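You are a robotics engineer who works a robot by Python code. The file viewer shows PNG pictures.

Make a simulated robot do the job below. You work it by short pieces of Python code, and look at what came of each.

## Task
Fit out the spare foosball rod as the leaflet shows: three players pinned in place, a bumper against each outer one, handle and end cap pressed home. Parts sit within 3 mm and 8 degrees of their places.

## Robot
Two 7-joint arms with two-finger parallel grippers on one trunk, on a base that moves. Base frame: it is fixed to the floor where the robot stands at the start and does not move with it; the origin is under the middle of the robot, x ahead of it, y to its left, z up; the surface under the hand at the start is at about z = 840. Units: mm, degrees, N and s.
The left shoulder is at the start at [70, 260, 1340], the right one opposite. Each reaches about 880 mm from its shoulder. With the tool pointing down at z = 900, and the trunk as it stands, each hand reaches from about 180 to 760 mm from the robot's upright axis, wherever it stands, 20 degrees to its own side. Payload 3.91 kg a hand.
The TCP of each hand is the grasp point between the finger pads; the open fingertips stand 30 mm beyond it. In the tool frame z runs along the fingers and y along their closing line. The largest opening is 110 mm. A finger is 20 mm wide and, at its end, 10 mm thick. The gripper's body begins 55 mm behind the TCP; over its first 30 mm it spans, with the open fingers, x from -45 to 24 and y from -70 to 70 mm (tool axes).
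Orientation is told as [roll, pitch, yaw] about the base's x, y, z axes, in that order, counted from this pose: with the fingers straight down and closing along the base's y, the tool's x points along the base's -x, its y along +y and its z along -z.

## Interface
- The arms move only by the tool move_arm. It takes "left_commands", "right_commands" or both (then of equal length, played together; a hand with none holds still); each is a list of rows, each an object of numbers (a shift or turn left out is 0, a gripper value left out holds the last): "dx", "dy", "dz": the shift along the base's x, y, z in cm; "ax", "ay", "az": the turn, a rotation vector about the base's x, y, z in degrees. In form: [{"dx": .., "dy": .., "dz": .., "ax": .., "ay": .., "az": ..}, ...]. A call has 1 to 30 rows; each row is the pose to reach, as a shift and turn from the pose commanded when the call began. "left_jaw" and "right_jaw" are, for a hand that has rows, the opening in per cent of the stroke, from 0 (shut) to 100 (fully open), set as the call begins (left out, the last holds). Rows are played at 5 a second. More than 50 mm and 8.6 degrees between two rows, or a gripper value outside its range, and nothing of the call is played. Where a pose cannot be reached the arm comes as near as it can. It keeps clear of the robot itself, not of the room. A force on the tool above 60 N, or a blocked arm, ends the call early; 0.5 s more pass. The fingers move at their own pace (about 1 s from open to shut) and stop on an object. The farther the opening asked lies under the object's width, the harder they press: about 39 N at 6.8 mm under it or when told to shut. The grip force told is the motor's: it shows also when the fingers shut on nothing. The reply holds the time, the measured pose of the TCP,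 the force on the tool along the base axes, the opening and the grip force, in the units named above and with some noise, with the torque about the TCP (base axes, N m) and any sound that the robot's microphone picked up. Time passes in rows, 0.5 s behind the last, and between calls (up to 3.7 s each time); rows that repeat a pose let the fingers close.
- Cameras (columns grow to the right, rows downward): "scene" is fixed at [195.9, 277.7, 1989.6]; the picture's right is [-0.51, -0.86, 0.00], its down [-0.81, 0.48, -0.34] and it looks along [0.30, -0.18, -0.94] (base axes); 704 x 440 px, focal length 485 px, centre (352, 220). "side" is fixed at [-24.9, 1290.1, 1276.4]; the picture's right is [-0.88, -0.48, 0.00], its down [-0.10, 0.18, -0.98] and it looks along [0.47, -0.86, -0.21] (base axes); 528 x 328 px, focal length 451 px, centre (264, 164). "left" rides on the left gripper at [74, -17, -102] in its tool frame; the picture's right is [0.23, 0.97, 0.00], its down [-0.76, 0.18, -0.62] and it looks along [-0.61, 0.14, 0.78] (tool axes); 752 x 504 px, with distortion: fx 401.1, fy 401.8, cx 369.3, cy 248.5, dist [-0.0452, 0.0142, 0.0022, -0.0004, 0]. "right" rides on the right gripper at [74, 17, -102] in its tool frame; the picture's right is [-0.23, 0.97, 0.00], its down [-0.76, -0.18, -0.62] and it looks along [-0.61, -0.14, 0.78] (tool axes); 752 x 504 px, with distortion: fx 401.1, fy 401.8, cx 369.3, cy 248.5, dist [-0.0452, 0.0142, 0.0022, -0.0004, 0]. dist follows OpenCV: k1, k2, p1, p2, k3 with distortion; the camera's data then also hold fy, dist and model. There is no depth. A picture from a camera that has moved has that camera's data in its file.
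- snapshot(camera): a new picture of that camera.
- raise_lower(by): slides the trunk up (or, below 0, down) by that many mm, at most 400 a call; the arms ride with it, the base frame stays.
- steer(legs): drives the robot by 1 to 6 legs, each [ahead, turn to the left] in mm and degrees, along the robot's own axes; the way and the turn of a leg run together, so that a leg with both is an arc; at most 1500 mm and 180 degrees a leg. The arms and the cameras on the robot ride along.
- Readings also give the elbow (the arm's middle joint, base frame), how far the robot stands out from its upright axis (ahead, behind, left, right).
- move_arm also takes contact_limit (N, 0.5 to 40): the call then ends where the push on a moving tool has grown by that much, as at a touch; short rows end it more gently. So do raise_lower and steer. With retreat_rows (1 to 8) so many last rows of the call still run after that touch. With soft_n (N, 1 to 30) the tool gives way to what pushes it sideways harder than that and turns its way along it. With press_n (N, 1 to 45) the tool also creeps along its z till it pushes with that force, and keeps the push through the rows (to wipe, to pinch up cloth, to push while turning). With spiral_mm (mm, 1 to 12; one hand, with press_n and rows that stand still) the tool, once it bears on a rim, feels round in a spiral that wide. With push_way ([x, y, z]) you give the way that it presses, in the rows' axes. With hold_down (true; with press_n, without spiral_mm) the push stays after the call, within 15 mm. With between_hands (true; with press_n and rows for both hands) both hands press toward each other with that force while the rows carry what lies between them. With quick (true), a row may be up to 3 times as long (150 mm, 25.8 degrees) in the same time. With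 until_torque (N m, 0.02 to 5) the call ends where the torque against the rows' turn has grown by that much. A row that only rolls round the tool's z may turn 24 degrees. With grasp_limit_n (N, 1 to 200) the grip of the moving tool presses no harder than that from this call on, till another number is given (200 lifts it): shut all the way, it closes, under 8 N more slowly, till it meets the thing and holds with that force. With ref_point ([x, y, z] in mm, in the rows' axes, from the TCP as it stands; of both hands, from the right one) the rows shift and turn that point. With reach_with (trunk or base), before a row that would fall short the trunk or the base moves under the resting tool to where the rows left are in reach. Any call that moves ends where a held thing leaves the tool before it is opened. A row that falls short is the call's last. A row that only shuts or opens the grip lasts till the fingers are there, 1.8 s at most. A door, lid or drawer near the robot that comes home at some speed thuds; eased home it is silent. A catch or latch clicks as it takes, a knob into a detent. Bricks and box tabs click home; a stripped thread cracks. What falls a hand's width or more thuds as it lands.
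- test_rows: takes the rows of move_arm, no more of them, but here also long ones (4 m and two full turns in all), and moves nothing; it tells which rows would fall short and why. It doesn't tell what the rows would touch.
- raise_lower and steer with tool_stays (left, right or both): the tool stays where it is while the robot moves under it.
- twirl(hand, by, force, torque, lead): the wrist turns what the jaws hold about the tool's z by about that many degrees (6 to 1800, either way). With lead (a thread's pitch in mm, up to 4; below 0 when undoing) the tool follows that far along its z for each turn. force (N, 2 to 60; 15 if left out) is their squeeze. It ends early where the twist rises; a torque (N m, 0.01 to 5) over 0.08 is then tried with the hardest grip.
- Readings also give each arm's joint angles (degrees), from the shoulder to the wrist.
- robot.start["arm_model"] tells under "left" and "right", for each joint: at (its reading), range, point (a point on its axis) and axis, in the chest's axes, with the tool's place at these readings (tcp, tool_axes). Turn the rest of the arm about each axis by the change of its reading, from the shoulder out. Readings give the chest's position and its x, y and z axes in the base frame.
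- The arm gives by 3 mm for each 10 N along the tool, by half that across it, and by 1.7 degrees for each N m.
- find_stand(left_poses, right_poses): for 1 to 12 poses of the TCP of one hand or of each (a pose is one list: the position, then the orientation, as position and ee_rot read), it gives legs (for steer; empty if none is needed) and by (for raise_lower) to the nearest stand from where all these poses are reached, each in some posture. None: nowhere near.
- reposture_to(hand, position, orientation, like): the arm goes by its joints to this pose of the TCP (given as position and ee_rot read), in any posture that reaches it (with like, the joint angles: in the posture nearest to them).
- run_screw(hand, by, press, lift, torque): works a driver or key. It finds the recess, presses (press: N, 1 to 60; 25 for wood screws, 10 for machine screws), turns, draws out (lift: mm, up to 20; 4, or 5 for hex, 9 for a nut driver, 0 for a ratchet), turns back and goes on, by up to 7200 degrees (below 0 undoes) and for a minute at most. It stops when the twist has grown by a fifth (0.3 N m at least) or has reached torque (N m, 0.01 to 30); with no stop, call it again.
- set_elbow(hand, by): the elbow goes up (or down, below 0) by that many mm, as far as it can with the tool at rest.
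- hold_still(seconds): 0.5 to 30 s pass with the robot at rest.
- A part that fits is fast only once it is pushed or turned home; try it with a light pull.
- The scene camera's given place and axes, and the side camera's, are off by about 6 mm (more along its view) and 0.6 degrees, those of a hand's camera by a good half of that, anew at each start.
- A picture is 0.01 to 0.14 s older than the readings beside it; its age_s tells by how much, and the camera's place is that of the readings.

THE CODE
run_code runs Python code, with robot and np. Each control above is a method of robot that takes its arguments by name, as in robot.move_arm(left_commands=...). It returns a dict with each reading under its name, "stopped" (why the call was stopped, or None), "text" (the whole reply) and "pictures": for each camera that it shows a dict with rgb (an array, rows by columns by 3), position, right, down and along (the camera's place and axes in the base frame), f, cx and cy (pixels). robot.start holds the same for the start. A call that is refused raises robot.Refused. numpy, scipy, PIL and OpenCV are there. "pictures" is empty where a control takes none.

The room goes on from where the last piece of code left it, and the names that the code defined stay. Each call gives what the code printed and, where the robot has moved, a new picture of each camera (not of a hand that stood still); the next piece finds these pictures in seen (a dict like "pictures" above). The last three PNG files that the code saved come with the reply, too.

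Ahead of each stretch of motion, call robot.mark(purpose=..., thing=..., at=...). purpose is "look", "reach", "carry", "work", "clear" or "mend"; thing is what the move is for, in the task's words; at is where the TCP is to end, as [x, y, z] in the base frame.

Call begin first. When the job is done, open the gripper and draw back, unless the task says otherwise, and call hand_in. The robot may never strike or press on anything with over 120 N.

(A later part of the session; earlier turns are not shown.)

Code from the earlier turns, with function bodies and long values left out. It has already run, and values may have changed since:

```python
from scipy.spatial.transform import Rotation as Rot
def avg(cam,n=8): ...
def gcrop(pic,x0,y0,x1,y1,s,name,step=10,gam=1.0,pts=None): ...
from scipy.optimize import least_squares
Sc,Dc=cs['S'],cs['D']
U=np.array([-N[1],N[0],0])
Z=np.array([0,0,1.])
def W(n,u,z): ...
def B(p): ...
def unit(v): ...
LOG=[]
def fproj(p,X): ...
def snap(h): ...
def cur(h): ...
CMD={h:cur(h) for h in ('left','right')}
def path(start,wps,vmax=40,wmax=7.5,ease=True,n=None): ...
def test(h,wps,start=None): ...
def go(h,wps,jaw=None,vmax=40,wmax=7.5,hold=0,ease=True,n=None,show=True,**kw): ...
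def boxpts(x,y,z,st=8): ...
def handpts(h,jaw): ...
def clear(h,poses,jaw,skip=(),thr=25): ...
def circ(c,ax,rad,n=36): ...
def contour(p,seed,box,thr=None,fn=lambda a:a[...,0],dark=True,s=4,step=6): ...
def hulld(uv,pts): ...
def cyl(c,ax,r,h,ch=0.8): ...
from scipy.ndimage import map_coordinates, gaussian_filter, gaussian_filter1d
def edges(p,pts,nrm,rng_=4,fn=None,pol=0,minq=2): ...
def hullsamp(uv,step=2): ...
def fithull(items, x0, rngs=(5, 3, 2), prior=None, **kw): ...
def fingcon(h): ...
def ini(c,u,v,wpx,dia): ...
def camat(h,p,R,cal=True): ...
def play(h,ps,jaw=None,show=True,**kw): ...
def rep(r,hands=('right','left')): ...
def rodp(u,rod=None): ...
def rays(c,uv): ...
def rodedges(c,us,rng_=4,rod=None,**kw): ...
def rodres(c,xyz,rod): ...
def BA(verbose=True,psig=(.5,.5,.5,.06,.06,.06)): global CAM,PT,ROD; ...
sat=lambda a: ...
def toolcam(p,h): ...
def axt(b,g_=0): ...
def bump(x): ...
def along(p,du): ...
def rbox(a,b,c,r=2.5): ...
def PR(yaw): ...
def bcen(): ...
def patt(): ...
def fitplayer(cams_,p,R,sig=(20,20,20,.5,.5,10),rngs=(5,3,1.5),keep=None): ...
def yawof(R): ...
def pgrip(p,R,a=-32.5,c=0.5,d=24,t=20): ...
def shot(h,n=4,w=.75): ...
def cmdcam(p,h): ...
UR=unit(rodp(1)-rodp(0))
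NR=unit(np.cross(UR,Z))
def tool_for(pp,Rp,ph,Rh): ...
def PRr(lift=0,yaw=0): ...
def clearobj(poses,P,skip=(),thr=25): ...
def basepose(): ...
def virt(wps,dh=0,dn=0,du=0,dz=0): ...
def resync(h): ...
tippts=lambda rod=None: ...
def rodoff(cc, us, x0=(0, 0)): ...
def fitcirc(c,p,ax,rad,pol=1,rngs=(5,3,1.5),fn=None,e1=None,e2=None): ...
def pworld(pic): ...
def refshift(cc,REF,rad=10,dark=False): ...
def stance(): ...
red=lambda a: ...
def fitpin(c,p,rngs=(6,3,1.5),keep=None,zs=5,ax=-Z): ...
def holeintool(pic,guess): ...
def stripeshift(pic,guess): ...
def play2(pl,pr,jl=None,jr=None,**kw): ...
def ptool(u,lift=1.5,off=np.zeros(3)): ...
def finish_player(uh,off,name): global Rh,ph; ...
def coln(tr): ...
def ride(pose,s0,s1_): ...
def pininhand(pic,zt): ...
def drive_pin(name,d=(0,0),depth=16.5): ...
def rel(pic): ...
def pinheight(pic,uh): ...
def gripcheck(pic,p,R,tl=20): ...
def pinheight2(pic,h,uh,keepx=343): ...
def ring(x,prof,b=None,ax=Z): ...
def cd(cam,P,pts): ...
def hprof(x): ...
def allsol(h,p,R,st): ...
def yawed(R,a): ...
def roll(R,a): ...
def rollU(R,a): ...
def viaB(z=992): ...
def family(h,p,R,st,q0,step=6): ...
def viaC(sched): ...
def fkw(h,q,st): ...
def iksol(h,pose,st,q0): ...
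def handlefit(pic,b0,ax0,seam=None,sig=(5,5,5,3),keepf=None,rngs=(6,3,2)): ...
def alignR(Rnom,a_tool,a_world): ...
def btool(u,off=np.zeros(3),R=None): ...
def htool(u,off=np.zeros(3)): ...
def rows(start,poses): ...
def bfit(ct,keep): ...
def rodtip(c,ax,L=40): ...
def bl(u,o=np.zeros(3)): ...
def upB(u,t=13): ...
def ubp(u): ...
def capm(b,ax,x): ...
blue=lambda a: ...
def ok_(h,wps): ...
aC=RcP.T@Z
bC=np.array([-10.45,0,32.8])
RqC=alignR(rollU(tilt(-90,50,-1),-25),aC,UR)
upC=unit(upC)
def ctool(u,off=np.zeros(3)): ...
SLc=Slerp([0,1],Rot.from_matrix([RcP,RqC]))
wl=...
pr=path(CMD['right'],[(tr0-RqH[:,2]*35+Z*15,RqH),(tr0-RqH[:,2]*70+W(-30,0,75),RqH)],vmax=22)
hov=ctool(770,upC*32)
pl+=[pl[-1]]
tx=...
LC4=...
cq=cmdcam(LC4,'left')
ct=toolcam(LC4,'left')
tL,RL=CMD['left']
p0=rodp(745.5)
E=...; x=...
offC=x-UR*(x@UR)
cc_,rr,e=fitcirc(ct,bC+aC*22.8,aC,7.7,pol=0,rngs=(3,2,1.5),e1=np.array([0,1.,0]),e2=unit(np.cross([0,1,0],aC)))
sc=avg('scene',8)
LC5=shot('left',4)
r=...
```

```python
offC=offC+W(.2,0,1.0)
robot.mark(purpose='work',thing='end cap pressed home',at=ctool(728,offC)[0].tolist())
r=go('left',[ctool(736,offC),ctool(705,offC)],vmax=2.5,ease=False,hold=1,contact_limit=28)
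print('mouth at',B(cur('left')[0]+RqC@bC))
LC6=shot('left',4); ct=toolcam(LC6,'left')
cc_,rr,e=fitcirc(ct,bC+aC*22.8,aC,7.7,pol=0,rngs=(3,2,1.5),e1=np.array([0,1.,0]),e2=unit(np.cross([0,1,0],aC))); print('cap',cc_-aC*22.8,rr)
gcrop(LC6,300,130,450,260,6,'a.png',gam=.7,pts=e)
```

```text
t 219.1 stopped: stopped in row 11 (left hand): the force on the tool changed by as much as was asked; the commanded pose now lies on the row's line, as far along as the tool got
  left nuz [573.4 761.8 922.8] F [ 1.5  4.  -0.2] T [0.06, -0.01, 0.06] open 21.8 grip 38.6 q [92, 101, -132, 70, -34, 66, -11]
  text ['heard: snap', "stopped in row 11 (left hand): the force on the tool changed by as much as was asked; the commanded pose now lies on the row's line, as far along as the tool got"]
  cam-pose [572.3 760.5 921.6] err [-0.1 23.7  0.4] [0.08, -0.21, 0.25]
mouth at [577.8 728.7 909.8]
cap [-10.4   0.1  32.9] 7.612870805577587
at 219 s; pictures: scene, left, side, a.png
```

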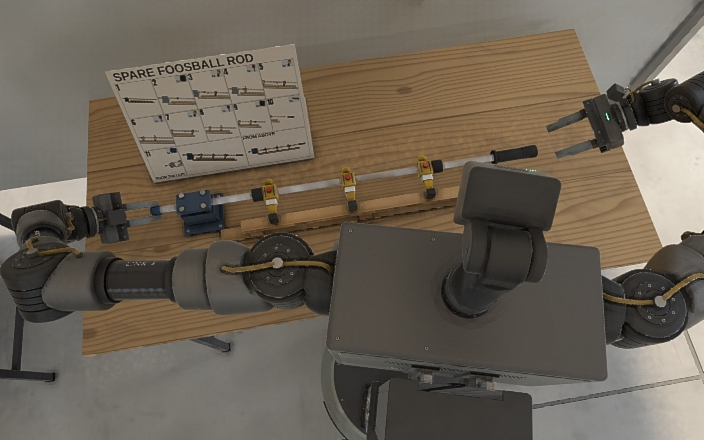

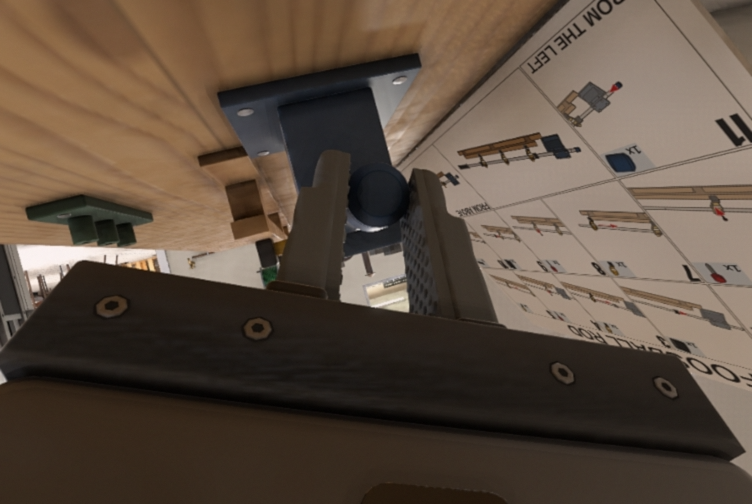

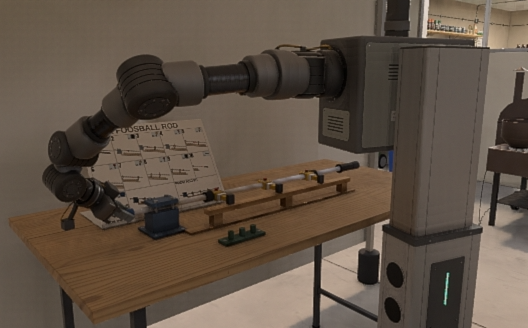

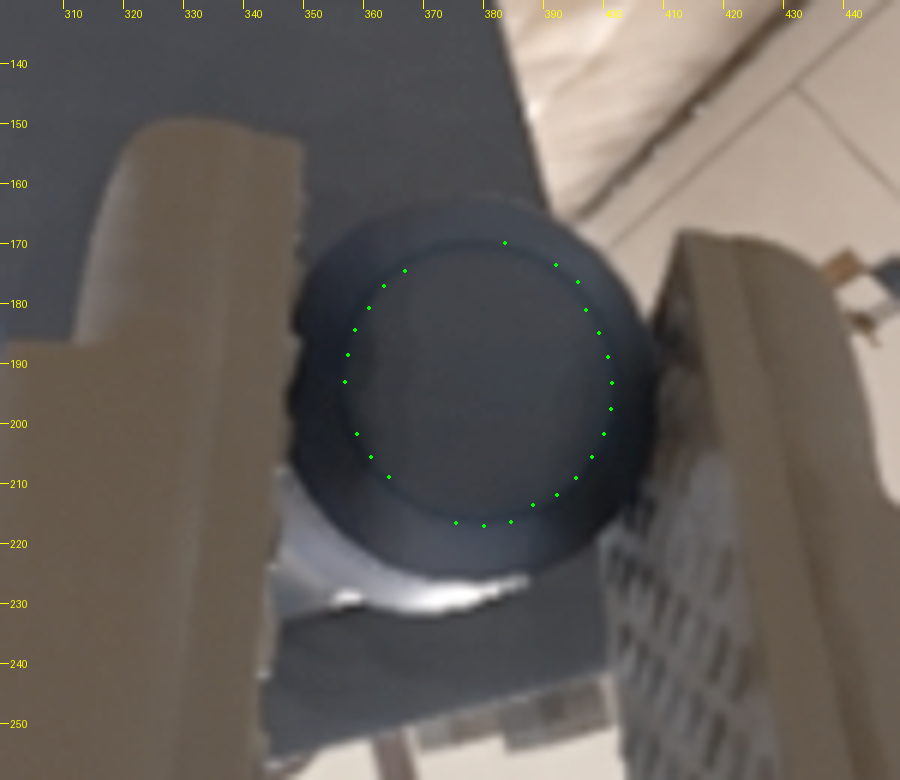

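```python
un=(CMD['left'][0]+RqC@bC)@U; CMD['left']=ctool(un,offC); print(un)
robot.mark(purpose='work',thing='end cap, light pull to check it is fast',at=ctool(un+7,offC)[0].tolist())
r=go('left',[ctool(un+7,offC)],vmax=2.5,ease=False,hold=3)
print('mouth at',B(cur('left')[0]+RqC@bC))
LC7=shot('left',4); ct=toolcam(LC7,'left')
cc_,rr,e=fitcirc(ct,bC+aC*22.8,aC,7.7,pol=0,rngs=(3,2,1.5),e1=np.array([0,1.,0]),e2=unit(np.cross([0,1,0],aC))); print('cap',cc_-aC*22.8,rr)
tl0=CMD['left'][0]
wl=[(tl0-RqC[:,2]*22+UR*10,RqC),(tl0-RqC[:,2]*45+W(-20,10,70),RqC)]
pl=path(CMD['left'],wl,vmax=22); clear('left',pl,48,thr=30); print(robot.test_rows(left_commands=rows(CMD['left'],pl))['text'])
```

```text
728.664274066523
t 220.5 stopped: None
  left nuz [574.  764.9 921.4] Fm [-1.8 -1.   1.4] T [-0.03, 0.02, -0.04] open 21.8 grip 39.2 q [93, 100, -135, 67, -33, 68, -10]
  text ['heard: pop']
  cam-pose [573.5 765.9 920.5] err [ 1.  -1.7 -0.7] [-0.34, -0.03, -0.04]
mouth at [579.  734.  908.7]
cap [-10.1   0.1  33.1] 7.774470802411844
near: {('finger', 'rod'): (14.8, 0)} of 7
every row is in reach
at 221 s; pictures: scene, left, side
```

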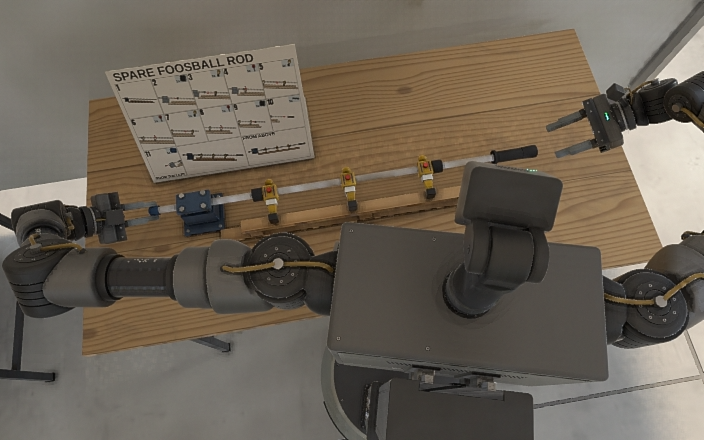

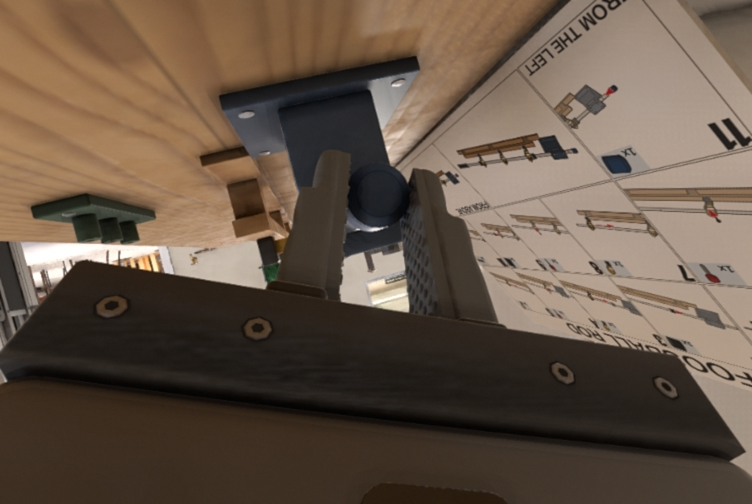

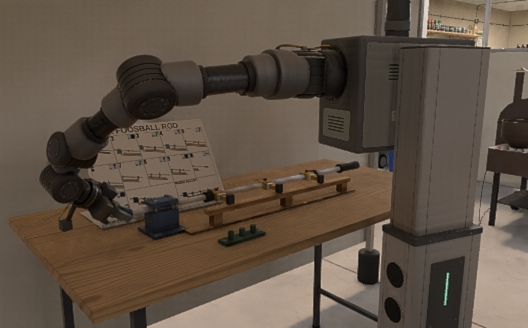

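```python
robot.mark(purpose='mend',thing='end cap pressed home again',at=ctool(728,offC)[0].tolist())
r=go('left',[ctool(702,offC)],vmax=2.5,ease=False,hold=1,contact_limit=32)
print('mouth at',B(cur('left')[0]+RqC@bC))
LC8=shot('left',4); ct=toolcam(LC8,'left')
cc_,rr,e=fitcirc(ct,bC+aC*22.8,aC,7.7,pol=0,rngs=(3,2,1.5),e1=np.array([0,1.,0]),e2=unit(np.cross([0,1,0],aC))); print('cap',cc_-aC*22.8,rr)
print([ (l['t'],[s_ for s_ in l['text'].split('\n') if 'heard' in s_]) for l in LOG if 'heard' in l.get('text','')])
```

```text
t 223.0 stopped: stopped in row 10 (left hand): the force on the tool changed by as much as was asked; the commanded pose now lies on the row's line, as far along as the tool got
  left nuz [573.9 760.2 921.5] F [-0.1  3.9  1.1] T [0.05, 0.01, 0.23] open 21.8 grip 39.0 q [91, 101, -132, 70, -34, 65, -11]
  text ['heard: snap', "stopped in row 10 (left hand): the force on the tool changed by as much as was asked; the commanded pose now lies on the row's line, as far along as the tool got"]
  cam-pose [572.9 761.3 922.6] err [ 0.5 27.4  1.3] [0.35, -0.34, 0.32]
mouth at [578.4 729.4 910.8]
cap [-10.4   0.1  32.9] 7.601486833281965
[(80.4, ['heard: snap']), (127.5, ['heard: snap']), (159.5, ['heard: snap']), (204.4, ['heard: snap']), (219.1, ['heard: snap']), (220.5, ['heard: pop']), (223.0, ['heard: snap'])]
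at 223 s; pictures: scene, left, side
```

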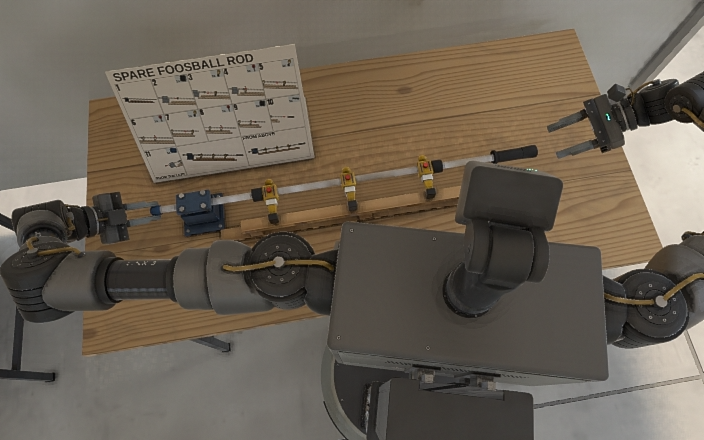

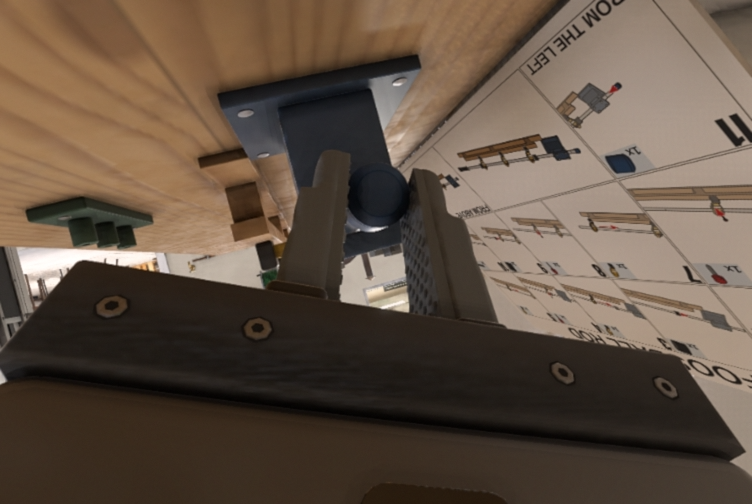

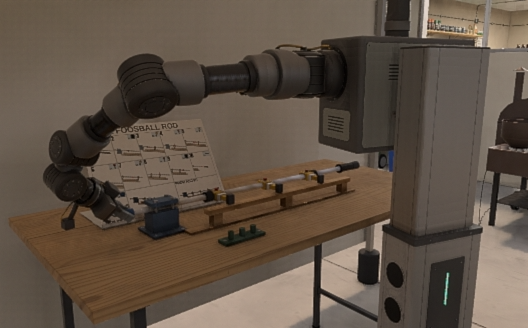

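```python
un=(CMD['left'][0]+RqC@bC)@U; CMD['left']=ctool(un,offC); tl0=CMD['left'][0]
wl=[(tl0-RqC[:,2]*22+UR*10,RqC),(tl0-RqC[:,2]*45+W(-20,10,70),RqC)]
robot.mark(purpose='clear',thing='end cap',at=wl[-1][0].tolist())
r=play('left',[CMD['left']],jaw=50)
if r['left_opening']>35:
    r=go('left',wl,vmax=22)
print([ (l['t'],[s_ for s_ in l['text'].split('\n') if 'heard' in s_]) for l in LOG[-3:]])
sc=avg('scene',10); gcrop(sc,130,160,300,240,7,'a.png',gam=.8); gcrop(sc,390,130,560,210,7,'b.png',gam=.8)
LE=shot('left',4); gcrop(LE,250,0,520,220,4,'c.png',gam=.7)
```

```text
t 224.2 stopped: None
  left nuz [573.1 759.6 922.3] Fm [-0.1  0.6 -0.5] T [0.01, 0.05, 0.06] open 49.9 grip 0.2 q [91, 102, -131, 70, -34, 65, -10]
  cam-pose [573.7 761.5 921.9] err [1.2 0.2 0.7] [0.57, -0.16, 0.5]
t 226.0 stopped: None
  left nuz [ 538.9  803.1 1018.5] F [ 0.4 -0.2 -0.4] T [-0.01, -0.01, 0.02] open 49.9 grip 0.0 q [57, 106, -95, 68, -50, 76, -22]
  cam-pose [ 540.1  802.  1018.3] err [-0.3 -3.8  0.9] [0.11, -0.1, -0.04]
[(223.0, ['heard: snap']), (224.2, []), (226.0, [])]
at 226 s; pictures: scene, left, side, a.png, b.png, c.png
```

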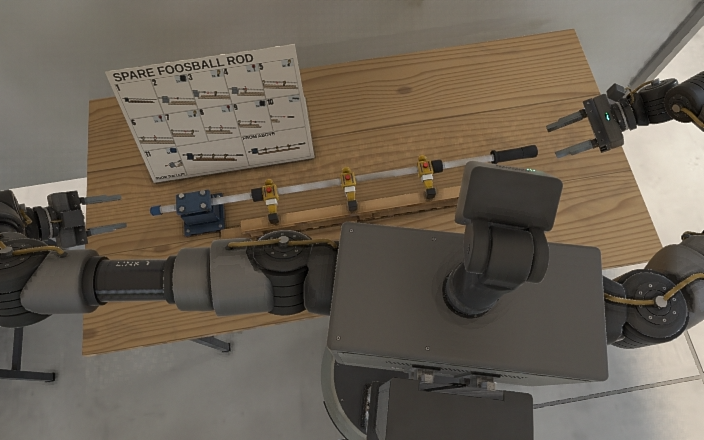

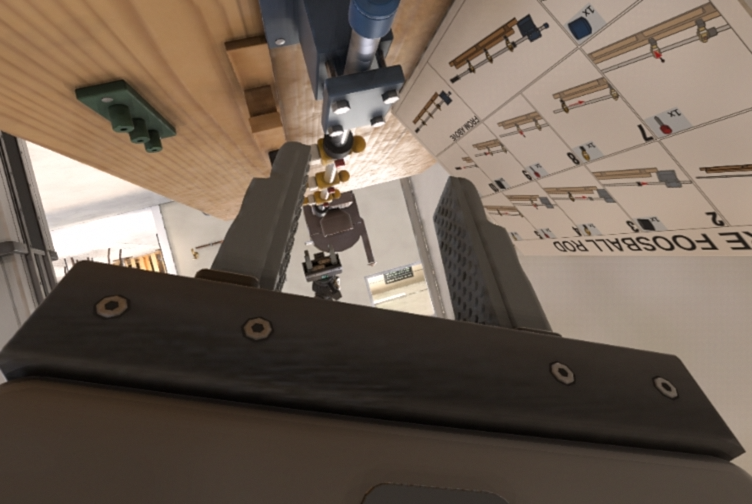

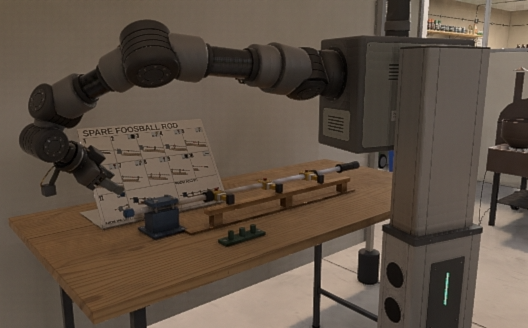

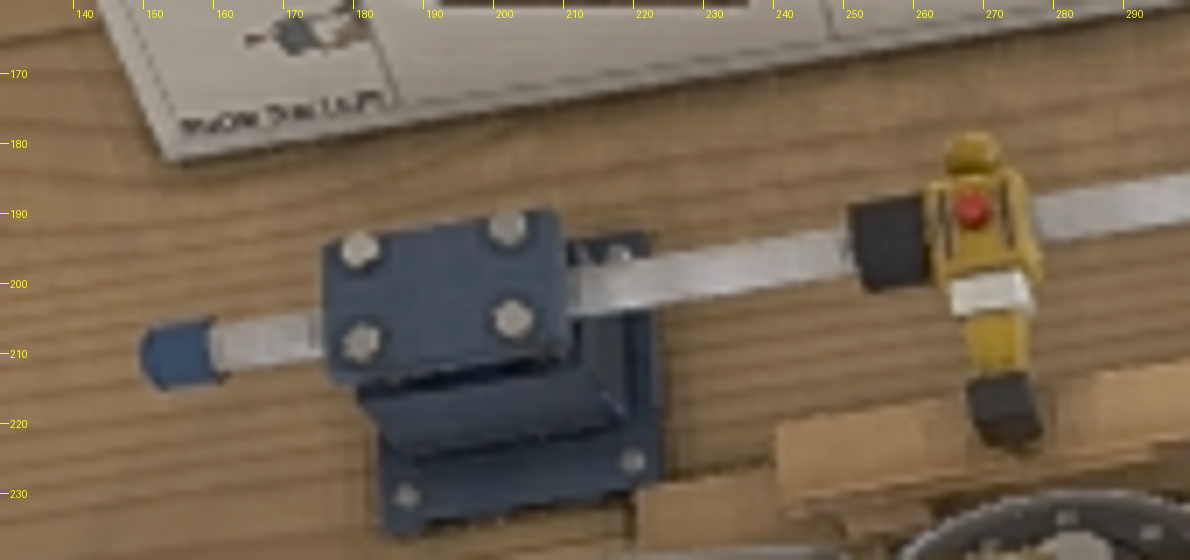

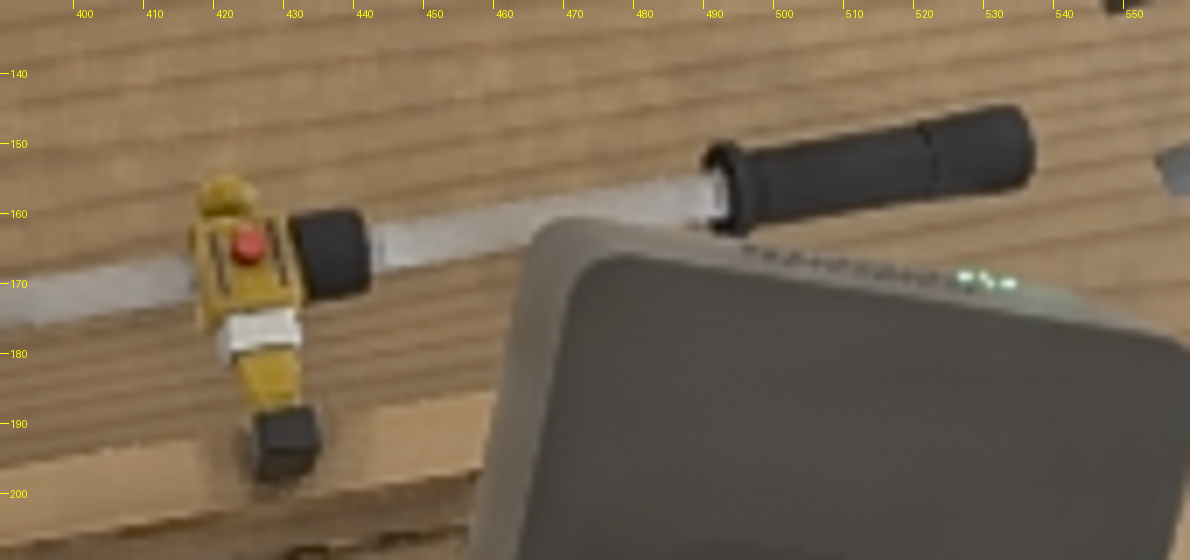

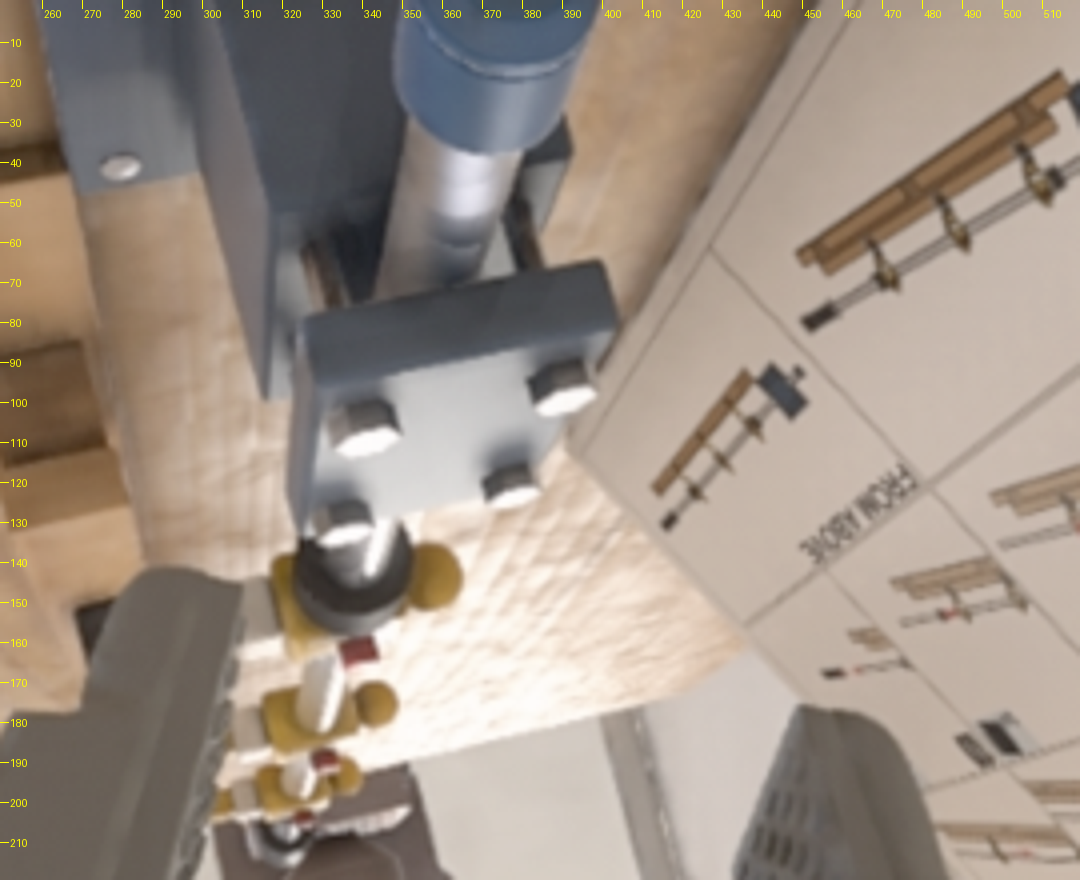

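```python
c0=dict(sc)
try:
    c0=dict(Sc); c0['rgb']=sc['rgb']; fproj(c0,rodp(0))
except Exception as ex: print('raw scene cam',ex); c0=dict(sc)
img=sc['rgb'].astype(float); rd=np.clip(img[...,0]-img[...,1]*1.0-55,0,None)*(img[...,2]>img[...,1]*.6)
out=[]
for uh,sg in ((468,1),(278.5,0),(87.4,-1)):
    uv=fproj(c0,W(577,uh,928)); y0,x0=int(uv[1])-6,int(uv[0])-6; w=rd[y0:y0+13,x0:x0+13]; yy,xx_=np.mgrid[y0:y0+13,x0:x0+13]
    pc=np.array([(w*xx_).sum(),(w*yy).sum()])/w.sum(); d=pc-uv; print('pin',uh,'px offset',np.round(d,2))
    if sg:
        c1=dict(c0); c1['cx']=c0['cx']+d[0]; c1['cy']=c0['cy']+d[1]
        us=uh+sg*np.arange(8,55,.25); prof=0
        for dn in (-4,0,4):
            P=np.array([rodp(u_)+NR*dn+Z*15 for u_ in us]); q=fproj(c1,P); prof=prof+map_coordinates(img[...,0],[q[:,1],q[:,0]],order=1)/3
        dark=np.where(prof<(prof.min()+np.median(prof[-20:]))/2)[0]; print('  bumper spans',abs(us[dark[0]]-uh),'to',abs(us[dark[-1]]-uh),'mm from the pin (touching: 16.6 to 41.6)')
print(LOG[-1]['left_opening'],LOG[-1]['right_opening'])
```

```text
pin 468 px offset [0.8 0.1]
  bumper spans 9.5 to 43.0 mm from the pin (touching: 16.6 to 41.6)
pin 278.5 px offset [1.2 0.1]
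pin 87.4 px offset [1.  0.1]
  bumper spans 8.5 to 41.5 mm from the pin (touching: 16.6 to 41.6)
49.9 56.0
at 226 s; pictures: none, as the robot has not moved
```

Request:
hand_in()

```text
Handed in.
```

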